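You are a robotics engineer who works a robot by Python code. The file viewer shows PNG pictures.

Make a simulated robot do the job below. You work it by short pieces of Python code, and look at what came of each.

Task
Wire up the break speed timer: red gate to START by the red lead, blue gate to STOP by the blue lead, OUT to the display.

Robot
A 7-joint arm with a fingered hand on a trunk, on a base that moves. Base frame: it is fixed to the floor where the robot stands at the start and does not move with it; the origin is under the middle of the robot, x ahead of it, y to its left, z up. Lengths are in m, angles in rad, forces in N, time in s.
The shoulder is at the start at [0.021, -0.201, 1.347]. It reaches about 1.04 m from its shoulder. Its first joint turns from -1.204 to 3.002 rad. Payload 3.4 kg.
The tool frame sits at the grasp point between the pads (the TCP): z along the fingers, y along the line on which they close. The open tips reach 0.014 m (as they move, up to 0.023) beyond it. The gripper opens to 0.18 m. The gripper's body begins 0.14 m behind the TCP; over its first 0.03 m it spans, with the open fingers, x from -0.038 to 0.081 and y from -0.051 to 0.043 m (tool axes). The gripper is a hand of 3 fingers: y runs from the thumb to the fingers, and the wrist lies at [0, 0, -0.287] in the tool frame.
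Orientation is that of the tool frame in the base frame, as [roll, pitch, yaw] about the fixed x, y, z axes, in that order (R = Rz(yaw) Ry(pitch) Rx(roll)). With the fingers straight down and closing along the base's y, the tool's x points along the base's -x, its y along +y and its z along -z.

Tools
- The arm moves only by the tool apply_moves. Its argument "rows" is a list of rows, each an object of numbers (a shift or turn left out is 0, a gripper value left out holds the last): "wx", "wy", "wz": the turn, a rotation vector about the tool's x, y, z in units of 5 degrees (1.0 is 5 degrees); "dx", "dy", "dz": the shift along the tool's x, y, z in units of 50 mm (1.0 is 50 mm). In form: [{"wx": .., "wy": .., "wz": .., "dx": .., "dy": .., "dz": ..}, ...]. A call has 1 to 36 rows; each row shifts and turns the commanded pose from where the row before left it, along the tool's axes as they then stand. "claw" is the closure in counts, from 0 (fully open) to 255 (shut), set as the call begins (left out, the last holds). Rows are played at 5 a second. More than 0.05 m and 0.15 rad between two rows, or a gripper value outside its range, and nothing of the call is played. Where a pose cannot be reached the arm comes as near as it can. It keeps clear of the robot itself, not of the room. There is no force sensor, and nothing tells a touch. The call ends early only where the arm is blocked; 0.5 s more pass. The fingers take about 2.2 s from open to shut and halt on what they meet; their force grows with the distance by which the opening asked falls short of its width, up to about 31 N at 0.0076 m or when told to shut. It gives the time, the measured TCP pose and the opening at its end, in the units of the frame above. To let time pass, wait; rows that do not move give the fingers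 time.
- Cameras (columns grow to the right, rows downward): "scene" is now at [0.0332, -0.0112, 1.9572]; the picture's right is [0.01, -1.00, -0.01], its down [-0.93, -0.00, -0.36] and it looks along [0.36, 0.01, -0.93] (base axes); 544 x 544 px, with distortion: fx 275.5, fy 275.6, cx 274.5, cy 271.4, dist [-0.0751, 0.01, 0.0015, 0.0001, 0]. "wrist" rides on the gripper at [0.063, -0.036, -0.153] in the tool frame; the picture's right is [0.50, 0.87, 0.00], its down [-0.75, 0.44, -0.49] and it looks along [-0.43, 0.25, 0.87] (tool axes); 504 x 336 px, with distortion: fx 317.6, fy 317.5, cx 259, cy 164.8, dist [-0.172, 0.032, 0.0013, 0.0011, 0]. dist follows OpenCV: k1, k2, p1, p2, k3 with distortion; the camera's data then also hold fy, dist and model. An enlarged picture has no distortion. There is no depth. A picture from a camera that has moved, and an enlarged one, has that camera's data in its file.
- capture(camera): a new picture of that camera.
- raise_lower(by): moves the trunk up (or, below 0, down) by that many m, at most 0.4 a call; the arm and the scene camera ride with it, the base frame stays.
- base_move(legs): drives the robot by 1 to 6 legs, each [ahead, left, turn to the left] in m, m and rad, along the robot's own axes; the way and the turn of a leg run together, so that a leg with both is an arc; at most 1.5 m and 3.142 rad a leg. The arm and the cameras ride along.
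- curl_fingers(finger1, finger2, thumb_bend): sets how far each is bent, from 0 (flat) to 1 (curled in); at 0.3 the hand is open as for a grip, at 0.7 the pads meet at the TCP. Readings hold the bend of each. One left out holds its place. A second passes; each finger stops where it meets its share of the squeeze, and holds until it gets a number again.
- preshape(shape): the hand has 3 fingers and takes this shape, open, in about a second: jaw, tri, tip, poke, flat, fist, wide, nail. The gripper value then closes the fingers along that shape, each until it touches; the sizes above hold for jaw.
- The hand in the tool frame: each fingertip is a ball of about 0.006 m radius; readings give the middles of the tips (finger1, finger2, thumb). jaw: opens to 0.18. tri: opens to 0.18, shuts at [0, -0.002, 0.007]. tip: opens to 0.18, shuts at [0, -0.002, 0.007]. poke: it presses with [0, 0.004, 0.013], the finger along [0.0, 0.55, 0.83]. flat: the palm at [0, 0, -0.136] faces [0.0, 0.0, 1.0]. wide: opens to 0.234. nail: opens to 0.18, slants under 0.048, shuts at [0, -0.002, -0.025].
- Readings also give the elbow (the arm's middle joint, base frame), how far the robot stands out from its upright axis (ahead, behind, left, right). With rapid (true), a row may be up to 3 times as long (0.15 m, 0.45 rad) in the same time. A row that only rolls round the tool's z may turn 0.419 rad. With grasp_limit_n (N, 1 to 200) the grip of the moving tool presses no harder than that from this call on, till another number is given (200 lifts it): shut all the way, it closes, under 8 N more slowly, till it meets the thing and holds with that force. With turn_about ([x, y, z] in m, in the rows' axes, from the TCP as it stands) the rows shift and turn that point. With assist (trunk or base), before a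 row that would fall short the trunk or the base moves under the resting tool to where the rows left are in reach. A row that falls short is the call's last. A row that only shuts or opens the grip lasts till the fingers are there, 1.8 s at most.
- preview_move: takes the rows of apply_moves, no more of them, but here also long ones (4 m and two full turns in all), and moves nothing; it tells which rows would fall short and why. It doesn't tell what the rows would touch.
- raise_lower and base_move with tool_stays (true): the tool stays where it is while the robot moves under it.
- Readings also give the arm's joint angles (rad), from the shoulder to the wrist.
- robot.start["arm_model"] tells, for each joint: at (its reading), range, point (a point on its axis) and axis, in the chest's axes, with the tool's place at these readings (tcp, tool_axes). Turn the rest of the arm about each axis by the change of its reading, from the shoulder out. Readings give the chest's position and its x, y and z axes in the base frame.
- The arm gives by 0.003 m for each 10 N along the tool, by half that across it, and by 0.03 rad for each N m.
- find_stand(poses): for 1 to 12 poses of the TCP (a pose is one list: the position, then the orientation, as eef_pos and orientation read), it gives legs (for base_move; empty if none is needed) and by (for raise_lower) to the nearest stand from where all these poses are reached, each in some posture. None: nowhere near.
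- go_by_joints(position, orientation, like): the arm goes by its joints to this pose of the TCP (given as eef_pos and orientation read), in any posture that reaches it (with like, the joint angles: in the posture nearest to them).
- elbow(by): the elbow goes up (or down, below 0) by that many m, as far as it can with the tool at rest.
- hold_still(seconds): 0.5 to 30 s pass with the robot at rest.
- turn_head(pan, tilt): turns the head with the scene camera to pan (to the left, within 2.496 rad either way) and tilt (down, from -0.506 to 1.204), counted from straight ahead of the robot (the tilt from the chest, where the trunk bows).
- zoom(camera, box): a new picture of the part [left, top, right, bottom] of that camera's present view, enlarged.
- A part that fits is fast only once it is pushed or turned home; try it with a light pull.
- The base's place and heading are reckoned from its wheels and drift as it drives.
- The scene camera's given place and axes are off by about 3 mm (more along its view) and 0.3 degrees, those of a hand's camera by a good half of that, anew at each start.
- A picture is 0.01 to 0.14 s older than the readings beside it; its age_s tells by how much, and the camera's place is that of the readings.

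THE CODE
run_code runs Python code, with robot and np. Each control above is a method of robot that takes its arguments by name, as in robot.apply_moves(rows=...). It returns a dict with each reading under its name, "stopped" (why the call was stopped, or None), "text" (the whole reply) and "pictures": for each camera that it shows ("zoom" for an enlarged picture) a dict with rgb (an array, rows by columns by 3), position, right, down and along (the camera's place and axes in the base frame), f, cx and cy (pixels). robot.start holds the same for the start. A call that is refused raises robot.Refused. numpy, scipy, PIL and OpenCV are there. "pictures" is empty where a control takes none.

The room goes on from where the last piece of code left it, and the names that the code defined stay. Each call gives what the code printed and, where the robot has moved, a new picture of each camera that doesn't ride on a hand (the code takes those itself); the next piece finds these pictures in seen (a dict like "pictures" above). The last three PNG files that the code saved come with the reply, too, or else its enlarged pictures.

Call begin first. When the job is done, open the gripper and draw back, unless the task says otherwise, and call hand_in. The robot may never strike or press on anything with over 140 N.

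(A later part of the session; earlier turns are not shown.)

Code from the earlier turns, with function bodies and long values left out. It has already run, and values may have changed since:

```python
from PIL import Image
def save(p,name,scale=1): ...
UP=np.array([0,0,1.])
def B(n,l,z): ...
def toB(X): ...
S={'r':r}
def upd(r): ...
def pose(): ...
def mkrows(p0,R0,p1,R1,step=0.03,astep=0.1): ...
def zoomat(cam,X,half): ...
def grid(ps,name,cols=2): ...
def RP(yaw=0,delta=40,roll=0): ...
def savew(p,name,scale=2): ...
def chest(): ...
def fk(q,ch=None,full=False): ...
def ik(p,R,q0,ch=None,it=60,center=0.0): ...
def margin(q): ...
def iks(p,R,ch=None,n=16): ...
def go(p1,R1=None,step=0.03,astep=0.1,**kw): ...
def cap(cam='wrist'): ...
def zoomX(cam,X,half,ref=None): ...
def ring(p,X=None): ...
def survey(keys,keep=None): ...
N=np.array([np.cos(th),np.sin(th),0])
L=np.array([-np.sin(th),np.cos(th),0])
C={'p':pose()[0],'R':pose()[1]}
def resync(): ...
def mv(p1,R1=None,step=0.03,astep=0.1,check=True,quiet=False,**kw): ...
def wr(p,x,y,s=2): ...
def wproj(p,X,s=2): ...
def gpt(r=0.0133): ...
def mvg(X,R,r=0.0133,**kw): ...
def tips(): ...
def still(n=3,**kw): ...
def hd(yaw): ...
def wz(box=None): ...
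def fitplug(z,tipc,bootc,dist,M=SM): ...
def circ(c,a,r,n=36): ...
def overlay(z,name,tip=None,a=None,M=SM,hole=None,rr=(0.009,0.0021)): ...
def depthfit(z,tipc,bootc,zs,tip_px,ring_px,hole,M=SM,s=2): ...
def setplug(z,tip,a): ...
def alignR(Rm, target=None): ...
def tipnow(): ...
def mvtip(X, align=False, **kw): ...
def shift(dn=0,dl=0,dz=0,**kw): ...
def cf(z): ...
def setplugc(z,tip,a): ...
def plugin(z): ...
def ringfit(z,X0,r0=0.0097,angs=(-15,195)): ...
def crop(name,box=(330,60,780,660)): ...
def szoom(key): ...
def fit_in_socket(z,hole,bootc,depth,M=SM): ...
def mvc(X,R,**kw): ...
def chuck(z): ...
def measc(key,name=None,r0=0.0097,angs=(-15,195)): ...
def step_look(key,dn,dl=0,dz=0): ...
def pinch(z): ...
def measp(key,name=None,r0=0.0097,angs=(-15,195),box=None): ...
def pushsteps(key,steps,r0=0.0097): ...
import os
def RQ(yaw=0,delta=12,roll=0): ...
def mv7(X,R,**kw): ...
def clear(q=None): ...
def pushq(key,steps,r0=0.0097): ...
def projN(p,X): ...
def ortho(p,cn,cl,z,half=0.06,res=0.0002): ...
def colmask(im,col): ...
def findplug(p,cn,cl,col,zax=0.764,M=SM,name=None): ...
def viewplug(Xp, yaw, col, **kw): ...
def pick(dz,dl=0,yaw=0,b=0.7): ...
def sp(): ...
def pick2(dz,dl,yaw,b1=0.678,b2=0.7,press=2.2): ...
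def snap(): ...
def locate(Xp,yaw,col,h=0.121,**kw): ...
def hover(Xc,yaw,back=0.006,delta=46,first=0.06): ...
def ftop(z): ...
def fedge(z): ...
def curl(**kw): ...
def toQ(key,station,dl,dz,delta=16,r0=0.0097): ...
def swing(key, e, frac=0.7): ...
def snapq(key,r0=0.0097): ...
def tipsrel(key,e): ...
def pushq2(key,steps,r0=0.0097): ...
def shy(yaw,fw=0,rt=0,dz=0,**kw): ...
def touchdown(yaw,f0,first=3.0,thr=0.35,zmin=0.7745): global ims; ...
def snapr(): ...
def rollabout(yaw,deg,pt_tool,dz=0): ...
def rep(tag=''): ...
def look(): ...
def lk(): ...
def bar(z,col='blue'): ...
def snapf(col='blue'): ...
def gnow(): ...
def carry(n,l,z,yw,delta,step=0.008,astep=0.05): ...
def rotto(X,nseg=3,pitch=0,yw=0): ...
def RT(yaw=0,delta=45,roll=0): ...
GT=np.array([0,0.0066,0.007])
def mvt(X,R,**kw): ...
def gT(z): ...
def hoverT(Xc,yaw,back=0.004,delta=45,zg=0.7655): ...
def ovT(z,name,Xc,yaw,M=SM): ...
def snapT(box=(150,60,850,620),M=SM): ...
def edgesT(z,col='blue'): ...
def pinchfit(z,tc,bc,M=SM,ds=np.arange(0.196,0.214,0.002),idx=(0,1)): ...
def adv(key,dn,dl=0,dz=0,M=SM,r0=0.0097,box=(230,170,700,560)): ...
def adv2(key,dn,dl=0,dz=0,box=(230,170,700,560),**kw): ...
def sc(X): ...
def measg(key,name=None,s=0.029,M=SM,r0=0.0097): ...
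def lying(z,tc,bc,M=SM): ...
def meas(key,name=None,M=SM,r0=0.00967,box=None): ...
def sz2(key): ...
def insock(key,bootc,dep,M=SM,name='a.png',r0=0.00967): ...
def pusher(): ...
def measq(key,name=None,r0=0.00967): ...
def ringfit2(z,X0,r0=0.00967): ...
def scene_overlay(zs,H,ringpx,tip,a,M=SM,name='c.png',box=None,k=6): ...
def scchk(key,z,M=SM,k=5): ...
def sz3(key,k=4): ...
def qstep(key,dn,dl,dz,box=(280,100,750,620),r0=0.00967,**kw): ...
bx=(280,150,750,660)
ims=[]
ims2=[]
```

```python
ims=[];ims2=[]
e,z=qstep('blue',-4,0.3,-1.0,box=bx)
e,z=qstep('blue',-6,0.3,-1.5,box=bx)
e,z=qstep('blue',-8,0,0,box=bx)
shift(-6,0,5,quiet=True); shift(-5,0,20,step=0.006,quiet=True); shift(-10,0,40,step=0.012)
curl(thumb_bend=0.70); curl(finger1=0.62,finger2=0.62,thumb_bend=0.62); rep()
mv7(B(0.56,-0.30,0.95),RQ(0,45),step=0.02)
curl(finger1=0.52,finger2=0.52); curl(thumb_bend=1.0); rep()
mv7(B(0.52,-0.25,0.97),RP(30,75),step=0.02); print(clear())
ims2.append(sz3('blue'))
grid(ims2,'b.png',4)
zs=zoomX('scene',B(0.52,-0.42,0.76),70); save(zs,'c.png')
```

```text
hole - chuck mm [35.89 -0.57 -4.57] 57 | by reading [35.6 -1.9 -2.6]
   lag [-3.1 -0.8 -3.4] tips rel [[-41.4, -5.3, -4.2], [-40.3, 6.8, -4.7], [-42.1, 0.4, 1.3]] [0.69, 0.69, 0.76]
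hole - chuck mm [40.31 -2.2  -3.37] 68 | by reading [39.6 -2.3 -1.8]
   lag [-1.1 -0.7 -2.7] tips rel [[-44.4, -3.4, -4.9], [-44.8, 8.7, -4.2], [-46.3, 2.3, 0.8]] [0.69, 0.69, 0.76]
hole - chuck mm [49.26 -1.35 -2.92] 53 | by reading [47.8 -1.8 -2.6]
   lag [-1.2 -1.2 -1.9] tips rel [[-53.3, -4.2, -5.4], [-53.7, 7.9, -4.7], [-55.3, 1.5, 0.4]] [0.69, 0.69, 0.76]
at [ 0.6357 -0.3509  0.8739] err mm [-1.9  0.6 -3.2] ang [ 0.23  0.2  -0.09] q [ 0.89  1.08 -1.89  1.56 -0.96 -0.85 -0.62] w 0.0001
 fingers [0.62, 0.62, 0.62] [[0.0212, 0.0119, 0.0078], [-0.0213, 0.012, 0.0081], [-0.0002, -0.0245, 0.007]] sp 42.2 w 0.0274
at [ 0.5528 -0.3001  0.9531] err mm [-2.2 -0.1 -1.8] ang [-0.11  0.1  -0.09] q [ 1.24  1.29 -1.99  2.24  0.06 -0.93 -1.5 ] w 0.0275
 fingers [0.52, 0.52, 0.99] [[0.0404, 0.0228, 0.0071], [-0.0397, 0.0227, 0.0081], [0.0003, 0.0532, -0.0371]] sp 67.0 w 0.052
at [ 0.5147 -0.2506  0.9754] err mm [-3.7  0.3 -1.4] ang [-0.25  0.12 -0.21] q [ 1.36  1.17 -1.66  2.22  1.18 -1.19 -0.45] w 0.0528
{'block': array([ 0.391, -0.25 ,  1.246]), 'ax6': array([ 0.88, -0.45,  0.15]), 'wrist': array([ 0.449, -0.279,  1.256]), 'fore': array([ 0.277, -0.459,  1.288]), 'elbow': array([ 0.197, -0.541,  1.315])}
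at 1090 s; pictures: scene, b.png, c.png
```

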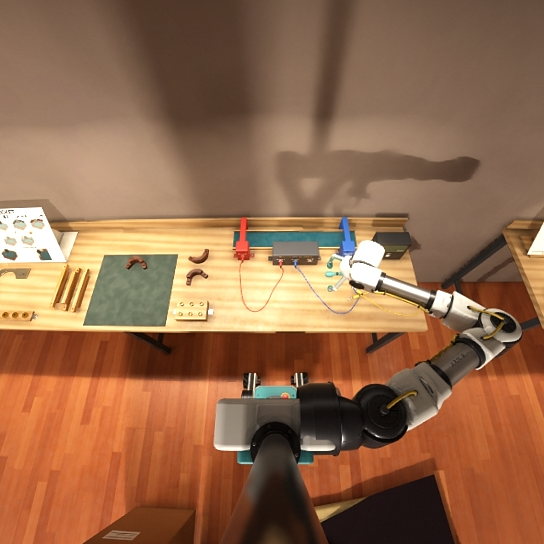

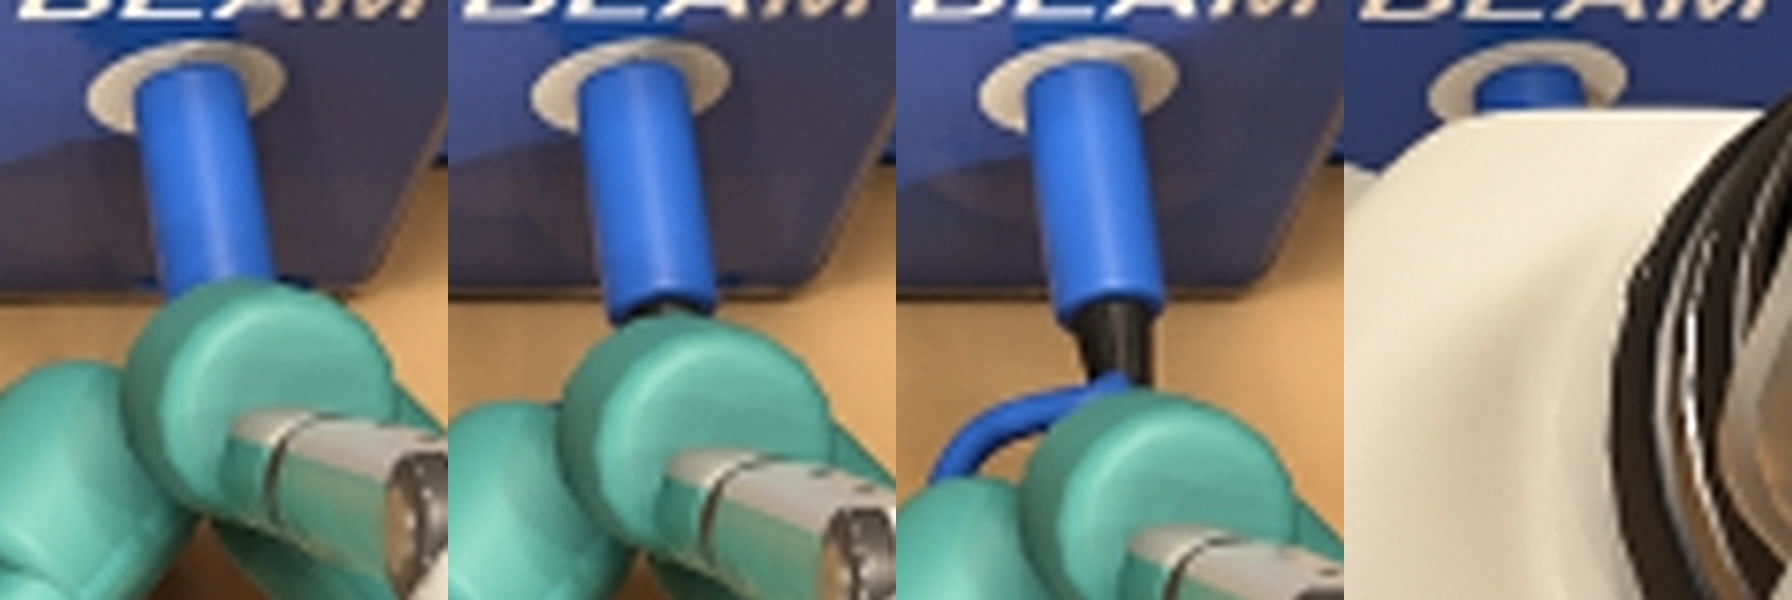

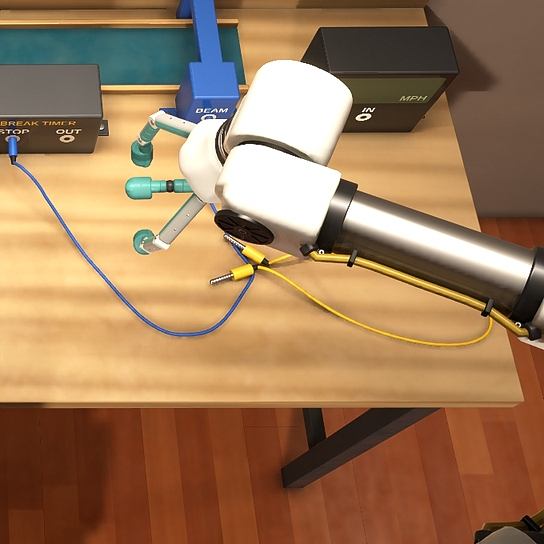

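```python
curl(finger1=0.45,finger2=0.45)
mv7(B(0.52,-0.36,0.93),RP(80,85),step=0.02); upd(robot.hold_still(seconds=0.5)); print(clear())
p=cap(); savew(p,'b.png')
z=zoomX('wrist',B(0.52,-0.39,0.765),110); im,nn,ll=ortho(z,0.52,-0.40,0.766,half=0.08,res=0.0002); Image.fromarray(im).save('a.png')
zs=zoomX('scene',B(0.52,-0.42,0.76),70); save(zs,'c.png')
```

```text
at [ 0.518  -0.3605  0.9347] err mm [-1.9  0.1 -2.3] ang [0.17 0.07 0.08] q [ 1.42  1.18 -1.7   1.92  1.47 -1.27 -1.7 ] w 0.0589
{'block': array([ 0.466, -0.331,  1.228]), 'ax6': array([ 0.68, -0.73, -0.05]), 'wrist': array([ 0.511, -0.379,  1.225]), 'fore': array([ 0.295, -0.493,  1.284]), 'elbow': array([ 0.194, -0.545,  1.315])}
at 1094 s; pictures: scene, b.png, a.png, c.png
```

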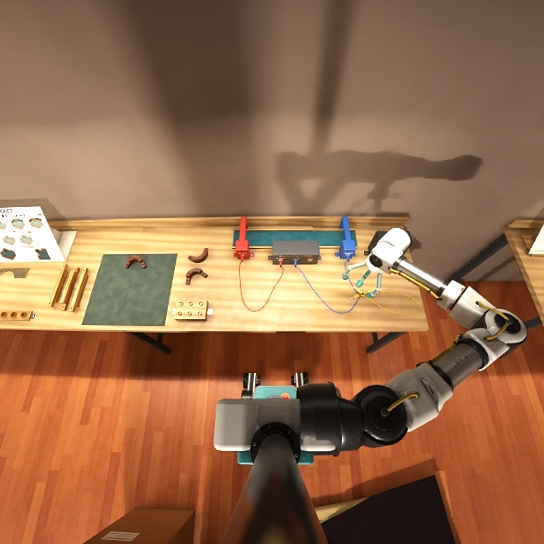

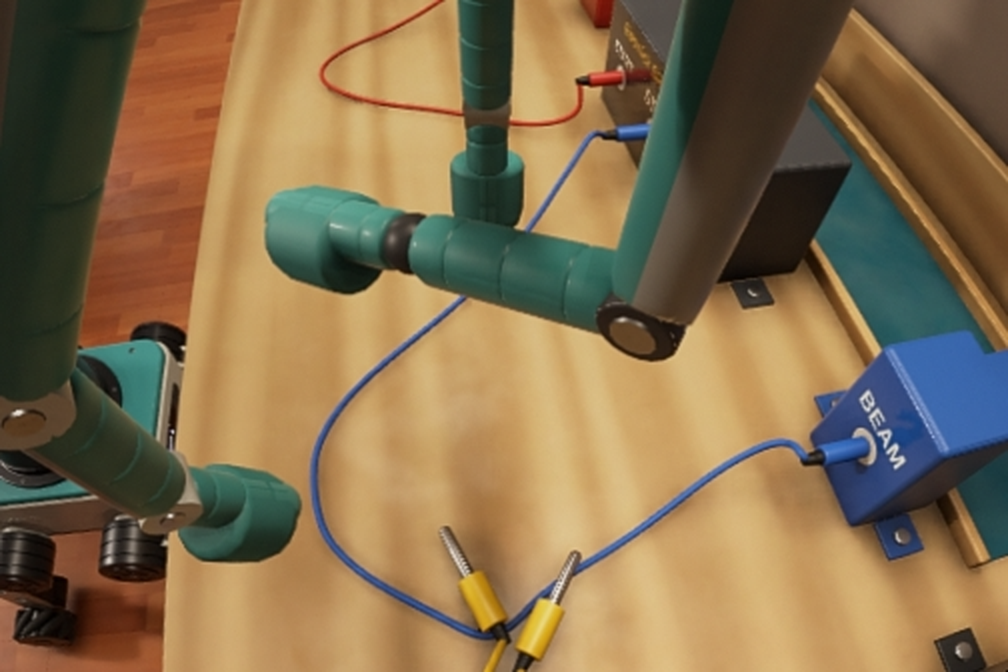

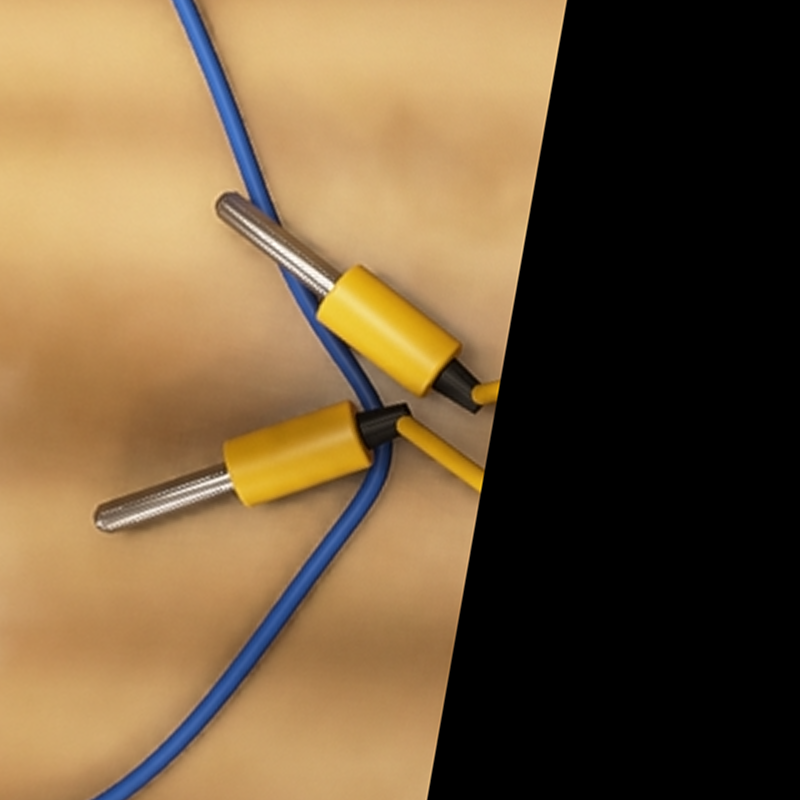

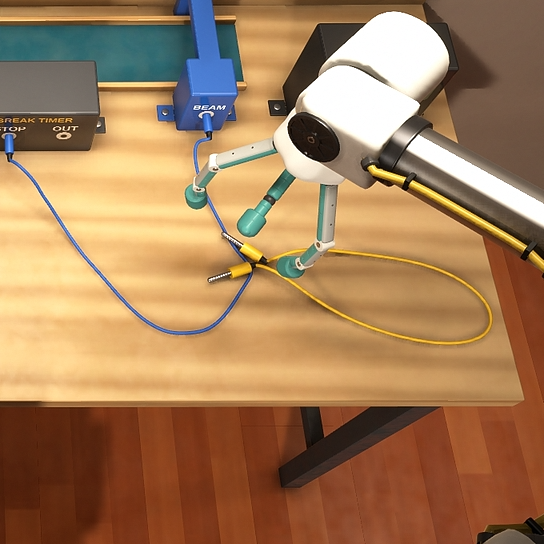

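```python
YM={'pin':0.029,'pr':0.003,'bl':0.0278,'br':0.007,'boot':0.010,'er':0.0029,'sr':0.0045}
Y1=B(0.5094,-0.3796,0.766); yw1=108.5
Xp=Y1+hd(yw1)*(0.0139+0.016)
Rt=RT(yw1,45)
print(robot.preview_move(rows=mkrows(C['p'],C['R'],Xp+UP*0.12-Rt@GT,Rt,0.04,0.14)[:36])['text'])
curl(finger1=0.662,finger2=0.662); still(1,grasp_limit_n=6)
mvt(Xp+UP*0.125,Rt,step=0.02); print(clear())
mvt(Xp+UP*0.06,Rt,step=0.02); print(clear())
b=pose()[0]-C['p']; mvt(Xp+UP*0.025-b,Rt,step=0.012); upd(robot.hold_still(seconds=0.5))
BOXY=[185,80,365,220]
z=wz(BOXY); savew(z,'a.png'); print(toB(gT(z)),toB(Xp)); savew(cap(),'b.png')
```

```text
every row is in reach
fingertips at the last pose, as now bent (base frame): [[0.559, -0.075, 0.901], [0.629, 0.007, 0.901], [0.607, -0.045, 0.949]]
at [ 0.5011 -0.3599  0.8911] err mm [-1.8  0.5 -0.2] ang [ 0.28  0.09 -0.04] q [ 1.19  1.01 -1.53  1.14  2.27 -1.46 -1.94] w 0.0509
{'block': array([ 0.572, -0.498,  1.141]), 'ax6': array([-0.13, -0.74, -0.66]), 'wrist': array([ 0.563, -0.547,  1.097]), 'fore': array([ 0.346, -0.529,  1.221]), 'elbow': array([ 0.236, -0.511,  1.261])}
at [ 0.5029 -0.3619  0.8235] err mm [-0.1 -1.5 -2.8] ang [0.34 0.11 0.07] q [ 1.1   0.89 -1.52  0.92  2.27 -1.45 -2.08] w 0.0509
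{'block': array([ 0.583, -0.499,  1.072]), 'ax6': array([-0.26, -0.74, -0.62]), 'wrist': array([ 0.566, -0.548,  1.031]), 'fore': array([ 0.365, -0.507,  1.175]), 'elbow': array([ 0.261, -0.479,  1.224])}
at [ 0.5032 -0.3594  0.7925] err mm [ 0.2 -0.5 -1.6] ang [0.28 0.09 0.07] q [ 1.04  0.81 -1.49  0.78  2.26 -1.46 -2.14] w 0.0509
[ 0.4994 -0.3505  0.7934] [ 0.4999 -0.3512  0.766 ]
at 1101 s; pictures: scene, a.png, b.png
```

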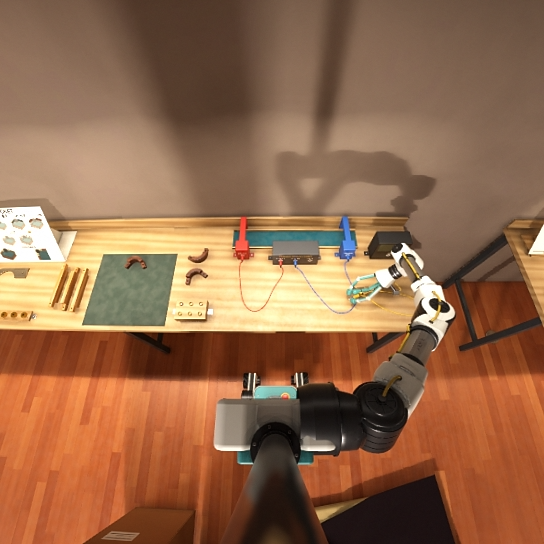

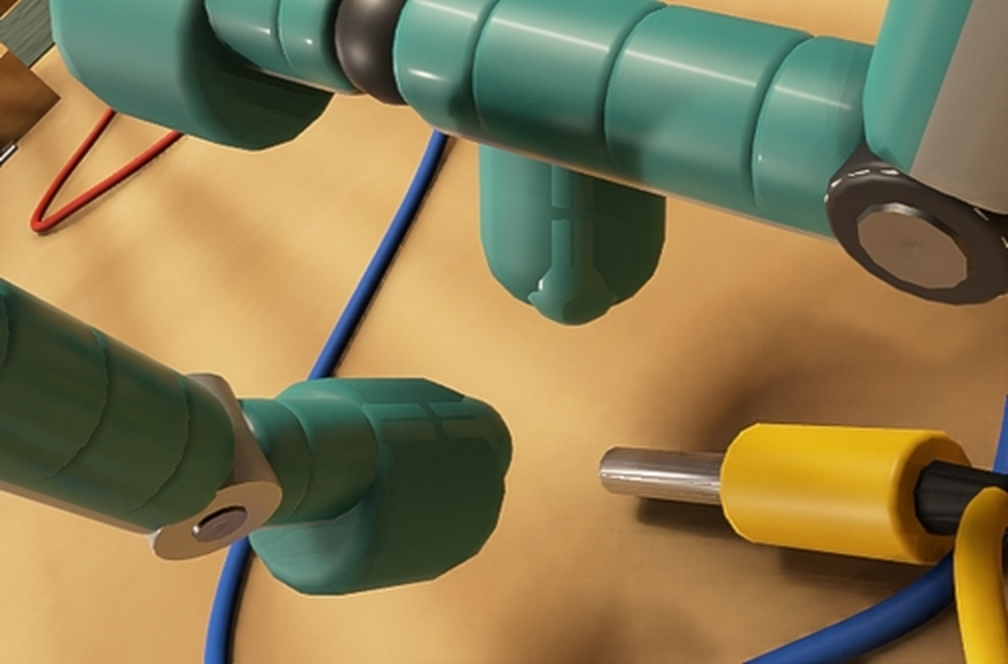

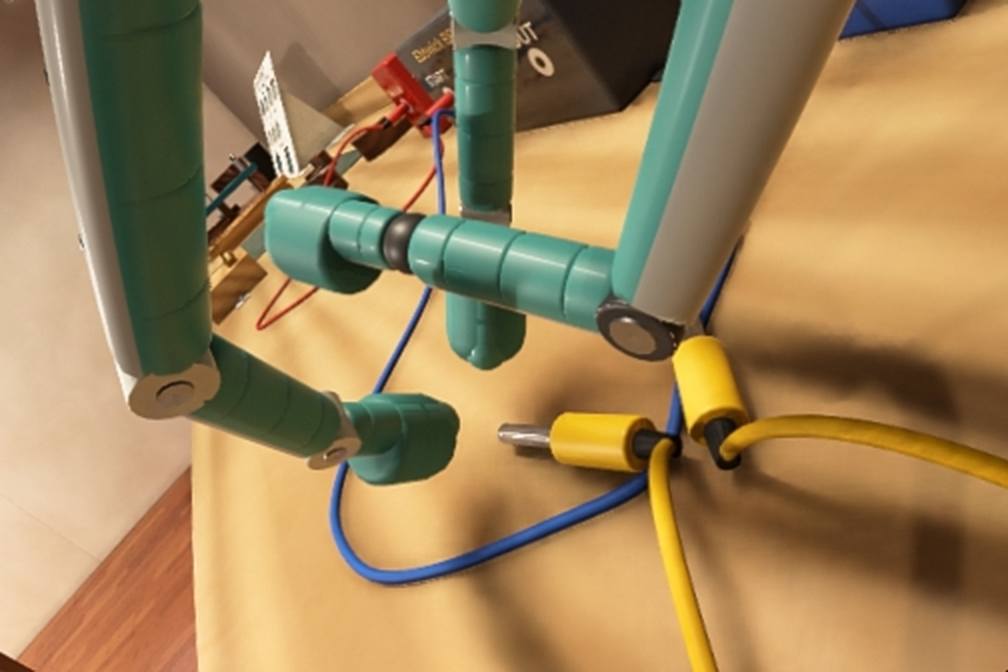

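```python
def snapY(box=(300,200,1000,620)):
    z=wz(BOXY); savew(z,'t.png'); ims.append(crop('t.png',box)); os.remove('t.png'); t=S['r']['fingertips']
    print('  cmd z',round(C['p'][2],4),'g',toB(gT(z)).round(4),t[0],t[1],'sp',round(np.linalg.norm(np.subtract(t[0],t[1]))*1000,1),S['r']['bend']); return z
ims=[]
shy(yw1,0,0,-14); z=snapY()
shy(yw1,0,0,(0.7715-gT(z)[2])*1000,step=0.002); upd(robot.hold_still(seconds=0.5)); z=snapY(); savew(z,'a.png')
```

```text
at [ 0.5029 -0.3576  0.7788] err mm [-0.2  1.3 -1.3] ang [0.28 0.09 0.07] q [ 1.02  0.77 -1.47  0.71  2.25 -1.47 -2.18] w 0.0509
  cmd z 0.7801 g [ 0.4996 -0.3488  0.7789] [0.0131, 0.0071, 0.0064] [-0.014, 0.008, 0.0085] sp 27.2 [0.66, 0.66, 1.0]
at [ 0.5011 -0.3584  0.7701] err mm [-1.9  0.5 -2.6] ang [0.28 0.09 0.07] q [ 1.02  0.73 -1.5   0.64  2.27 -1.48 -2.22] w 0.0509
  cmd z 0.7727 g [ 0.4969 -0.3489  0.7716] [0.0131, 0.0071, 0.0064] [-0.014, 0.008, 0.0085] sp 27.2 [0.66, 0.66, 1.0]
at 1105 s; pictures: scene, a.png
```

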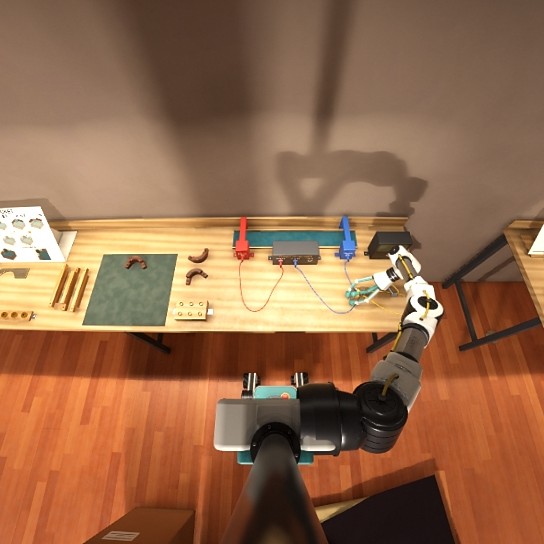

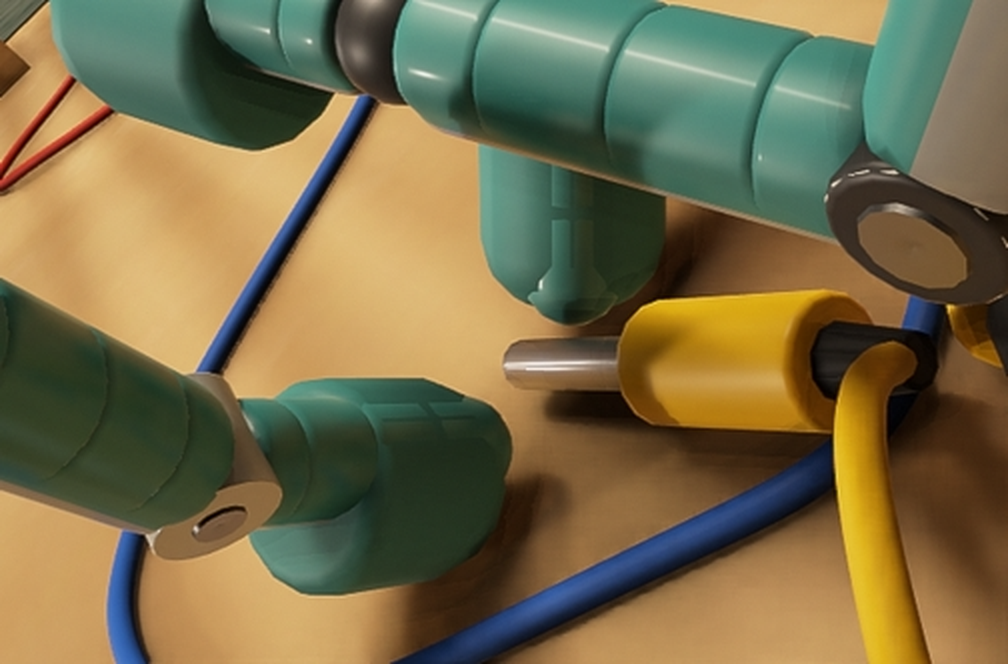

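```python
def lyingfit(z,tc,bc,M,name='a.png'):
    r=lying(z,tc,bc,M)
    best=min((abs(fitplug(z,tc,bc,d,M)[1][2]),d) for d in np.arange(0.17,0.25,0.0001))[1]
    tip,a=fitplug(z,tc,bc,best,M); overlay(z,name,tip,a,M); return r
s,lf,up=lyingfit(z,(526,365),(912,360),YM)
```

```text
code26:9: RuntimeWarning: invalid value encountered in sqrt
  b=(P1-o)@d2; t=b-np.sqrt(b*b-(dist**2-Ln**2)); P2=o+d2*t
d 0.1941 yaw 110.1 s 15.9 axis - g: left,up -5.7 -7.8 axis z 0.7639
at 1105 s; pictures: a.png
```

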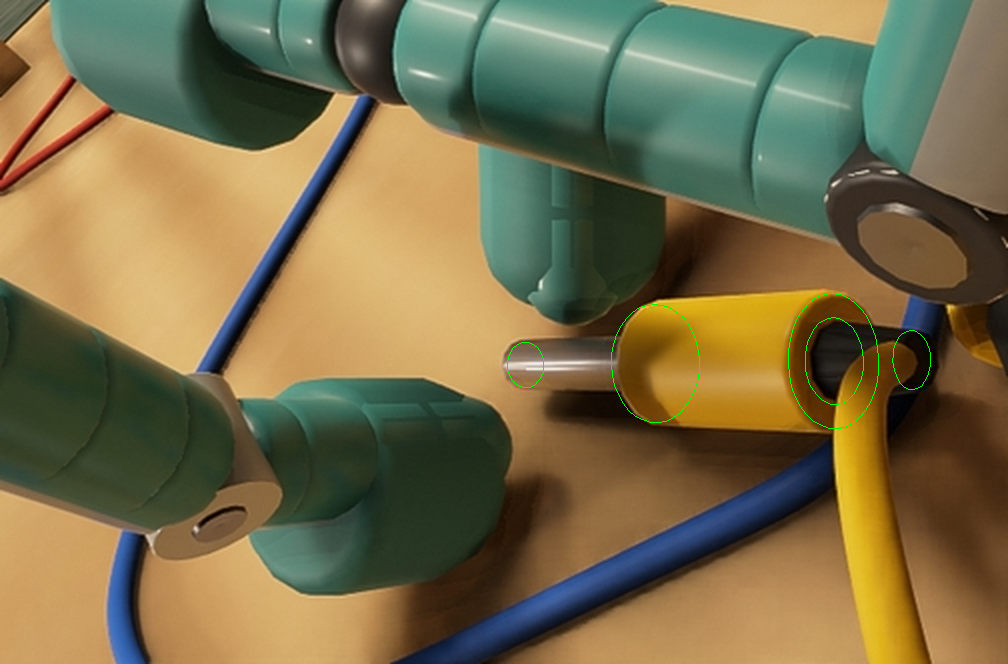

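```python
YM={'pin':0.0284,'pr':0.0031,'bl':0.0264,'br':0.007,'boot':0.010,'er':0.0029,'sr':0.004}
import warnings; warnings.filterwarnings('ignore')
s,lf,up=lyingfit(z,(527,365),(912,360),YM)
```

```text
d 0.1882 yaw 110.1 s 11.2 axis - g: left,up -3.5 -5.1 axis z 0.7665
at 1105 s; pictures: a.png
```

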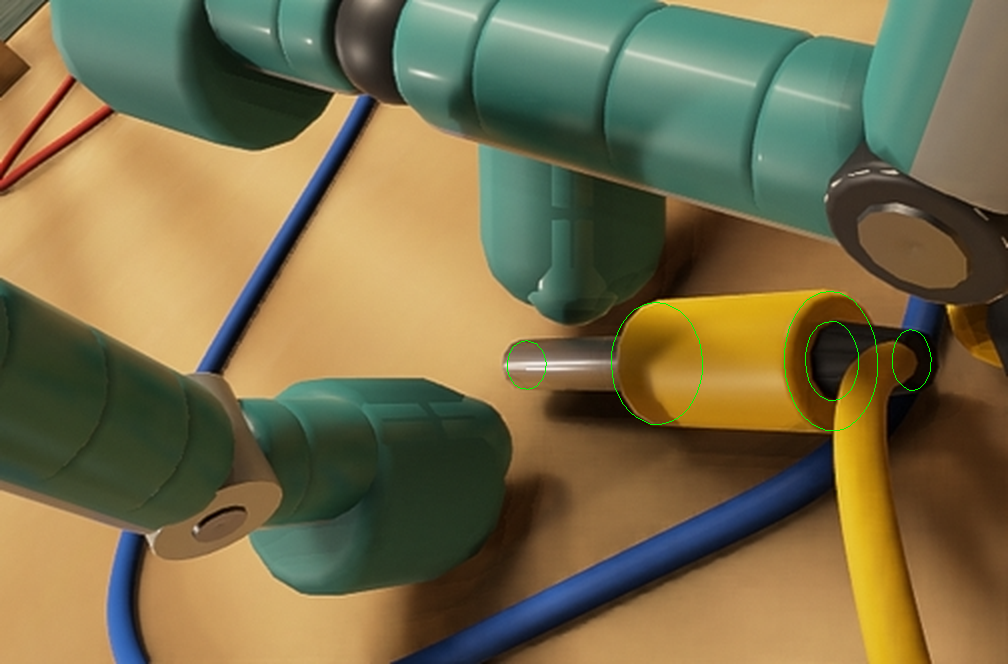

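```python
ims=[]
shy(110,-4.5,3.3,-2.5,step=0.002); upd(robot.hold_still(seconds=0.5)); z=snapY(); savew(z,'a.png')
```

```text
at [ 0.5059 -0.3604  0.7684] err mm [-1.8  1.6 -1.8] ang [0.25 0.2  0.07] q [ 1.02  0.68 -1.48  0.53  2.25 -1.52 -2.26] w 0.0507
  cmd z 0.7702 g [ 0.5017 -0.352   0.7697] [0.0131, 0.0071, 0.0064] [-0.014, 0.008, 0.0085] sp 27.2 [0.66, 0.66, 1.0]
at 1108 s; pictures: scene, a.png
```

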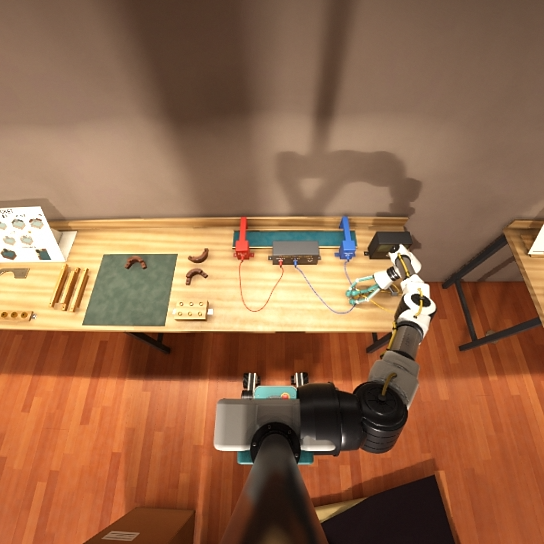

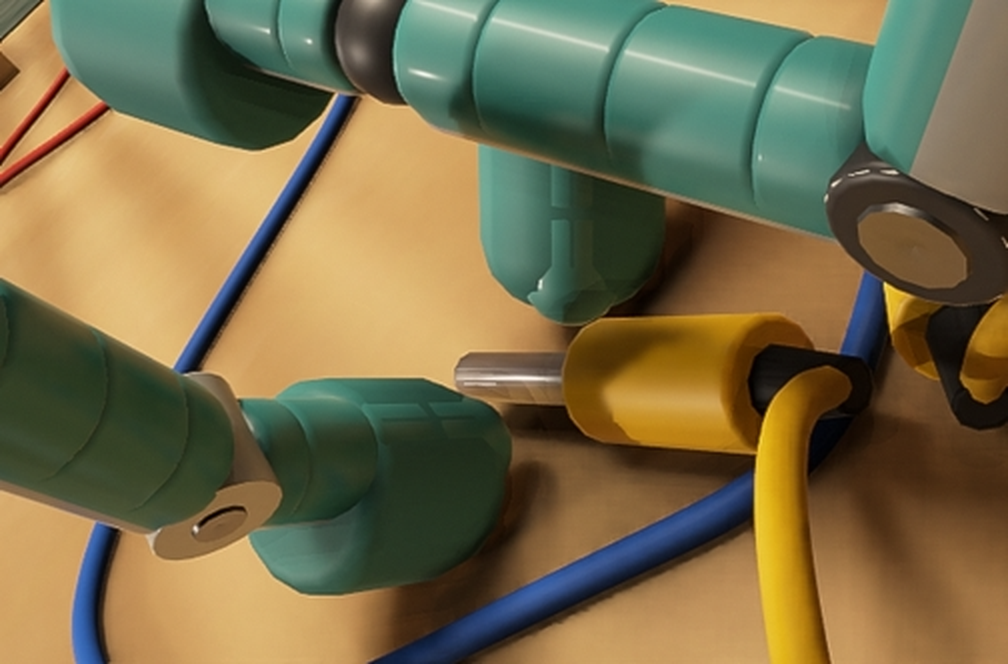

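```python
s,lf,up=lying(z,(478,376),(850,385),YM)
ims=[]
if up<-2.6: shy(110,0,-lf*0.8,-1.0,step=0.002)
for v in (0.682,0.692,0.705):
    curl(finger1=v,finger2=v); z=snapY()
grid(ims,'a.png',2)
```

```text
d 0.1851 yaw 109.0 s 12.3 axis - g: left,up 2.0 -0.6 axis z 0.7691
  cmd z 0.7702 g [ 0.5016 -0.3517  0.7702] [0.0089, 0.0048, 0.0072] [-0.0094, 0.0047, 0.0074] sp 18.3 [0.69, 0.68, 1.0]
  cmd z 0.7702 g [ 0.5016 -0.3528  0.7708] [0.0092, 0.0043, 0.0077] [-0.0092, 0.0057, 0.0076] sp 18.5 [0.68, 0.68, 1.0]
  cmd z 0.7702 g [ 0.502  -0.3531  0.7711] [0.0087, 0.005, 0.0085] [-0.0075, 0.0057, 0.008] sp 16.2 [0.68, 0.69, 1.0]
at 1111 s; pictures: scene, a.png
```

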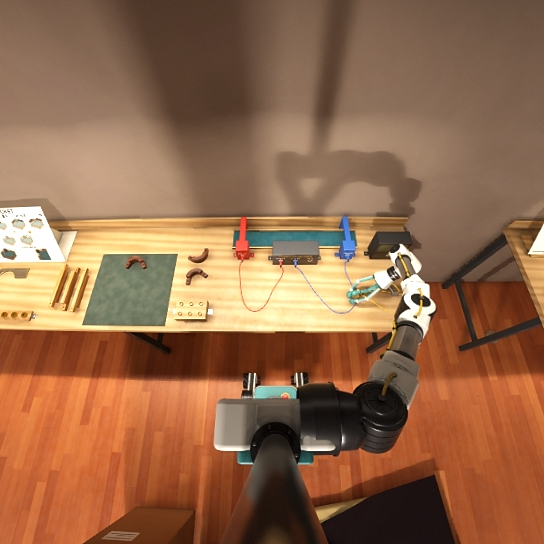

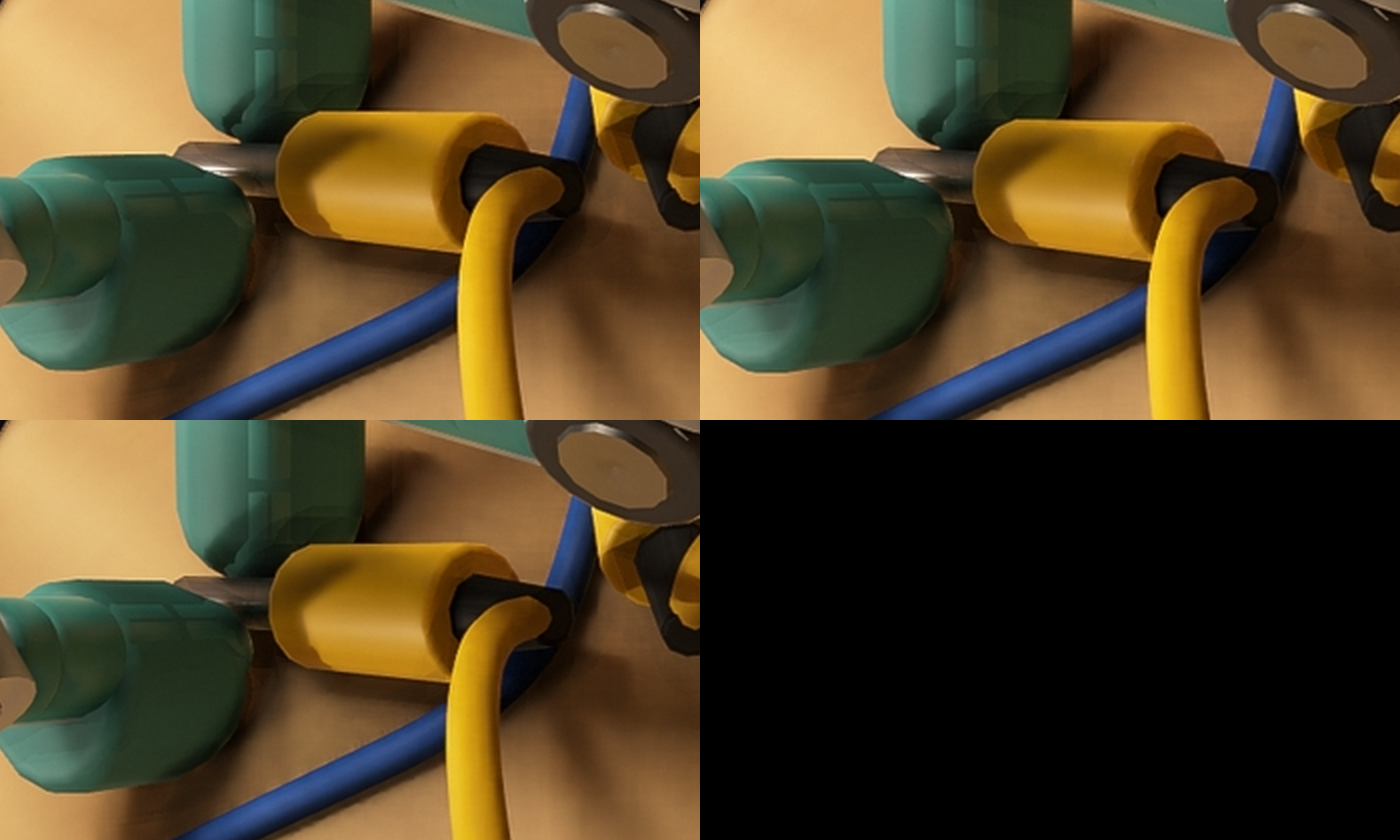

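```python
ims=[]
shift(0,0,2,step=0.001); curl(finger1=0.705,finger2=0.705); z=snapY()
shy(105,12,0,0.5,step=0.003); z=snapY()
grid(ims,'a.png',2)
```

```text
at [ 0.5055 -0.3611  0.7709] err mm [-2.1  0.8 -1.3] ang [0.28 0.09 0.07] q [ 1.02  0.68 -1.48  0.54  2.25 -1.52 -2.25] w 0.053
  cmd z 0.7722 g [ 0.5023 -0.3526  0.7709] [0.0078, 0.0039, 0.009] [-0.0079, 0.004, 0.0075] sp 15.8 [0.68, 0.69, 1.0]
at [ 0.5028 -0.3494  0.7708] err mm [-1.8  1.  -1.9] ang [ 0.28  0.09 -0.04] q [ 1.02  0.75 -1.5   0.7   2.26 -1.45 -2.18] w 0.0531
  cmd z 0.7727 g [ 0.4999 -0.3409  0.7726] [0.0079, 0.0042, 0.0084] [-0.0069, 0.0027, 0.008] sp 14.9 [0.69, 0.69, 1.0]
at 1115 s; pictures: scene, a.png
```

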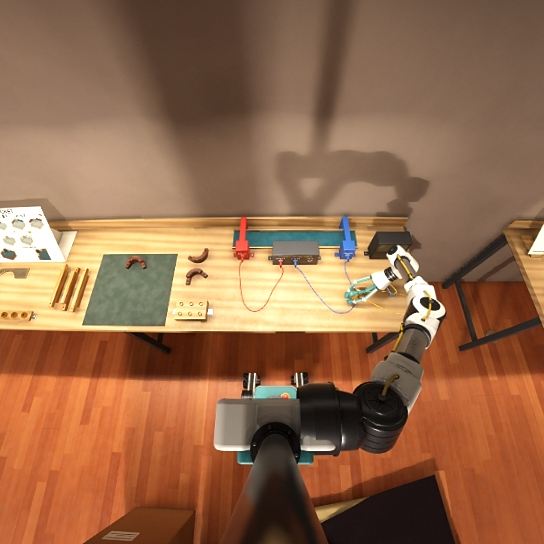

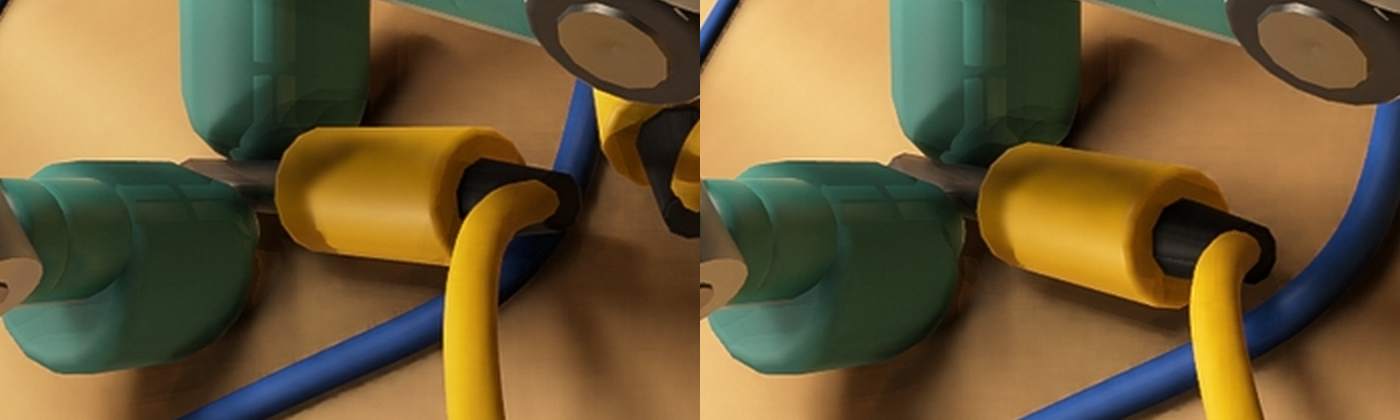

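```python
ims=[]
g0=C['p']+C['R']@GT
for dn,dl,yw in ((6,18,98),(17,40,84),(34,63,68)):
    mvt(g0+B(dn,dl,0)/1000,RT(yw,45),step=0.004,astep=0.04); z=snapY()
grid(ims,'a.png',2); savew(cap(),'b.png')
```

```text
at [ 0.5076 -0.3319  0.7704] err mm [-1.2  0.9 -2.3] ang [0.25 0.38 0.2 ] q [ 1.02  0.88 -1.55  0.96  2.36 -1.24 -2.  ] w 0.0533
  cmd z 0.7727 g [ 0.5057 -0.3226  0.7722] [0.0079, 0.0042, 0.0084] [-0.0069, 0.0027, 0.008] sp 14.9 [0.69, 0.69, 1.0]
at [ 0.5155 -0.3112  0.7716] err mm [-2.  -0.3 -1.1] ang [ 0.21  0.21 -0.18] q [ 0.99  1.01 -1.56  1.23  2.38 -0.94 -1.77] w 0.0533
  cmd z 0.7727 g [ 0.5151 -0.3018  0.7725] [0.0079, 0.0042, 0.0084] [-0.0069, 0.0027, 0.008] sp 14.9 [0.69, 0.69, 1.0]
at [ 0.5296 -0.2867  0.7721] err mm [-2.3  0.4 -0.6] ang [0.33 0.18 0.24] q [ 1.    1.08 -1.65  1.46  2.37 -0.58 -1.51] w 0.0533
  cmd z 0.7727 g [ 0.534  -0.2787  0.7736] [0.0069, 0.003, 0.008] [-0.0075, 0.0015, 0.0081] sp 14.5 [0.69, 0.69, 1.0]
at 1121 s; pictures: scene, a.png, b.png
```

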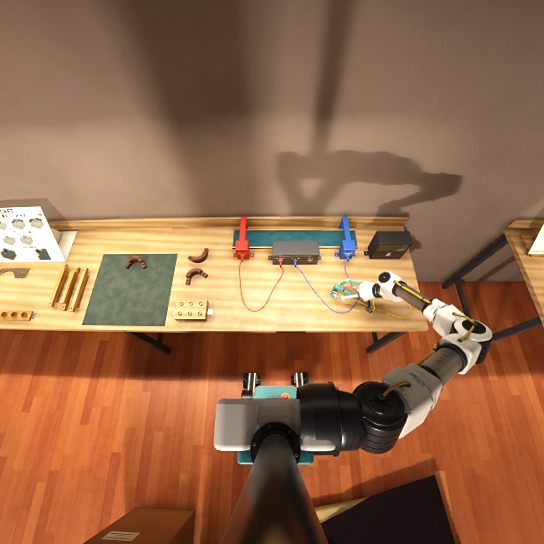

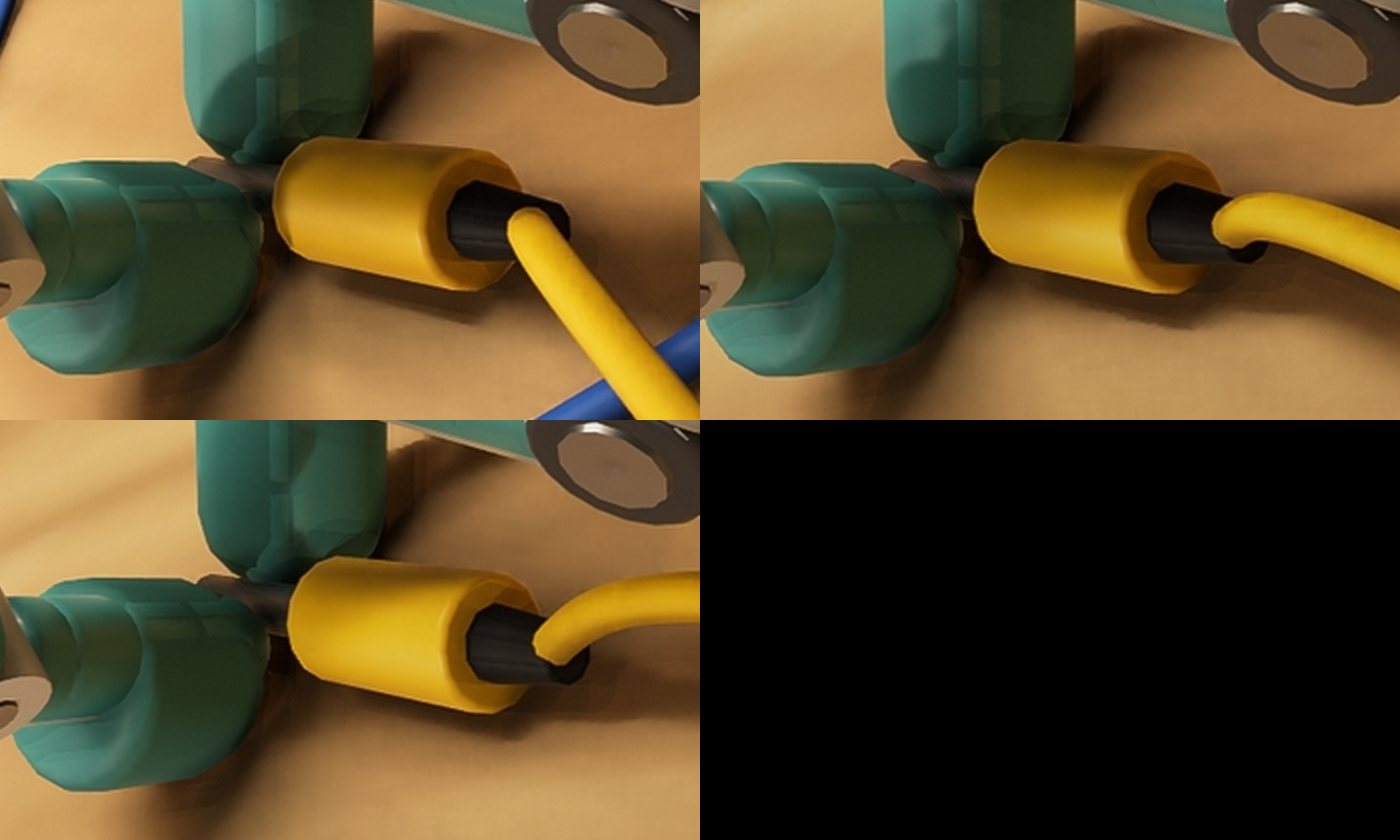

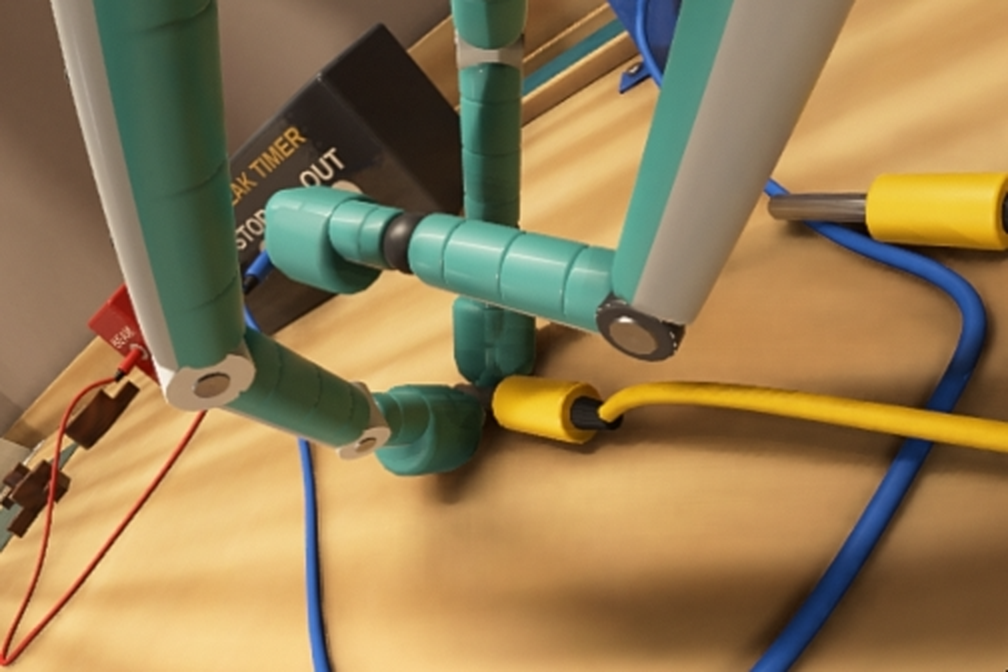

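```python
ims=[]
shift(0,0,-1.5,step=0.001); curl(finger1=0.672,finger2=0.672); curl(finger1=0.638,finger2=0.638); z=snapY()
shift(0,0,3,step=0.002); upd(robot.hold_still(seconds=1)); z=snapY(); savew(z,'a.png')
```

```text
at [ 0.5298 -0.2874  0.7702] err mm [-2.2 -0.3 -1. ] ang [0.44 0.13 0.12] q [ 1.    1.08 -1.65  1.46  2.37 -0.58 -1.51] w 0.0533
  cmd z 0.7712 g [ 0.5339 -0.2784  0.7706] [0.0194, 0.012, 0.0078] [-0.0194, 0.0107, 0.0086] sp 38.8 [0.63, 0.63, 1.0]
at [ 0.5304 -0.2854  0.7728] err mm [-1.5  1.8 -1.4] ang [0.44 0.13 0.24] q [ 1.    1.09 -1.65  1.46  2.36 -0.58 -1.51] w 0.0499
  cmd z 0.7742 g [ 0.5343 -0.2776  0.774 ] [0.0194, 0.012, 0.0078] [-0.019, 0.0114, 0.0073] sp 38.4 [0.63, 0.63, 1.0]
at 1126 s; pictures: scene, a.png
```

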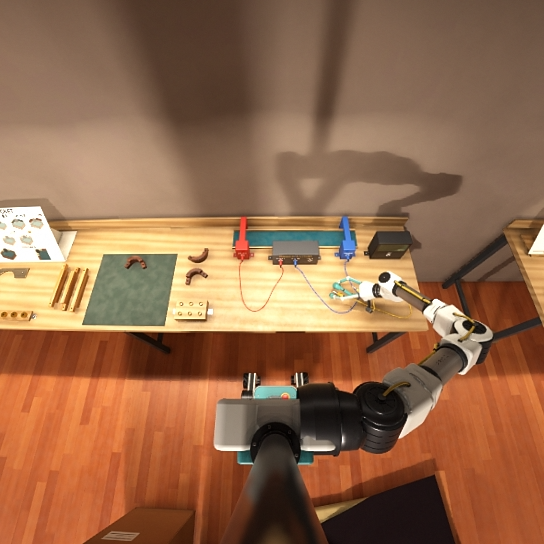

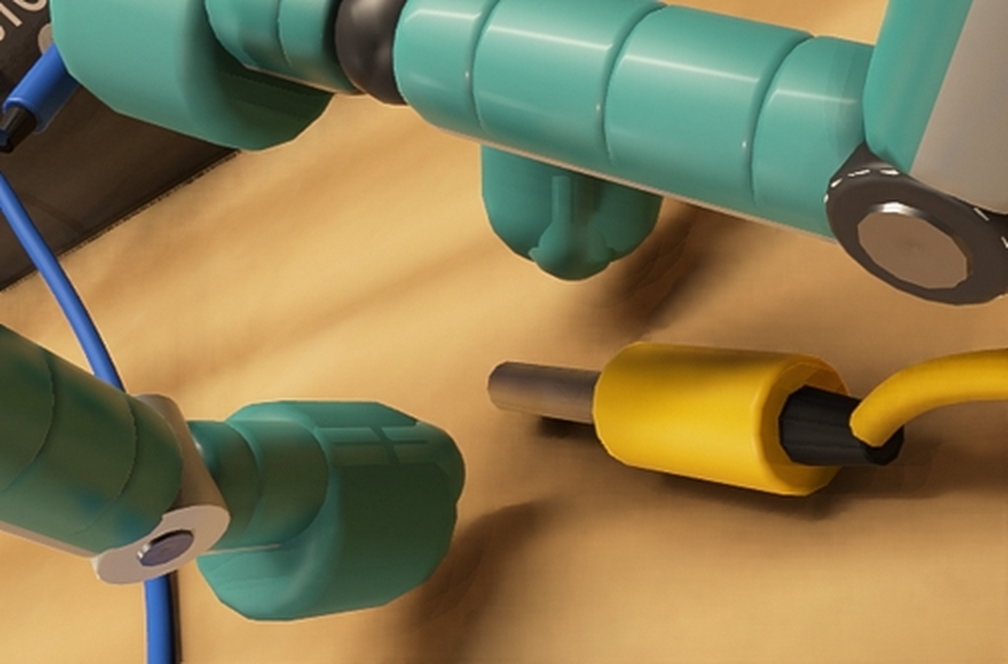

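```python
def lying2(z,tc,bc,M):
    best=min((abs(fitplug(z,tc,bc,d,M)[1][2]),d) for d in np.arange(0.17,0.25,0.0001) if np.isfinite(fitplug(z,tc,bc,d,M)[1][2]))[1]
    tip,a=fitplug(z,tc,bc,best,M); lying(z,tc,bc,M); return tip,a
tip,a=lying2(z,(510,386),(883,435),YM); overlay(z,'b.png',tip,a,YM)
yw=np.degrees(np.arctan2(a@L,a@N))
Gt=tip-a*0.0425; Gt[2]=gT(z)[2]+0.004
g0=C['p']+C['R']@GT; d=Gt-gT(z); print(toB(d)*1000,yw)
shift(0,0,4,quiet=True)
mvt(g0+d,RT(yw,45),step=0.004); upd(robot.hold_still(seconds=0.5))
ims=[]; z=snapT(); savew(z,'a.png')
```

```text
d 0.1818 yaw 64.9 s 7.1 axis - g: left,up 2.3 -2.4 axis z 0.7716
[-17.1004 -31.0591   4.    ] 64.90178920767195
at [ 0.5125 -0.3174  0.7761] err mm [-1.8  0.6 -2.1] ang [0.03 0.18 0.01] q [ 0.97  1.17 -1.62  1.51  2.38 -0.56 -1.51] w 0.0499
  cmd z 0.7782 g [ 0.5172 -0.3094  0.7775] [0.0194, 0.012, 0.0078] [-0.019, 0.0114, 0.0073] sp 38.4 [0.63, 0.63, 1.0]
at 1130 s; pictures: scene, b.png, a.png
```

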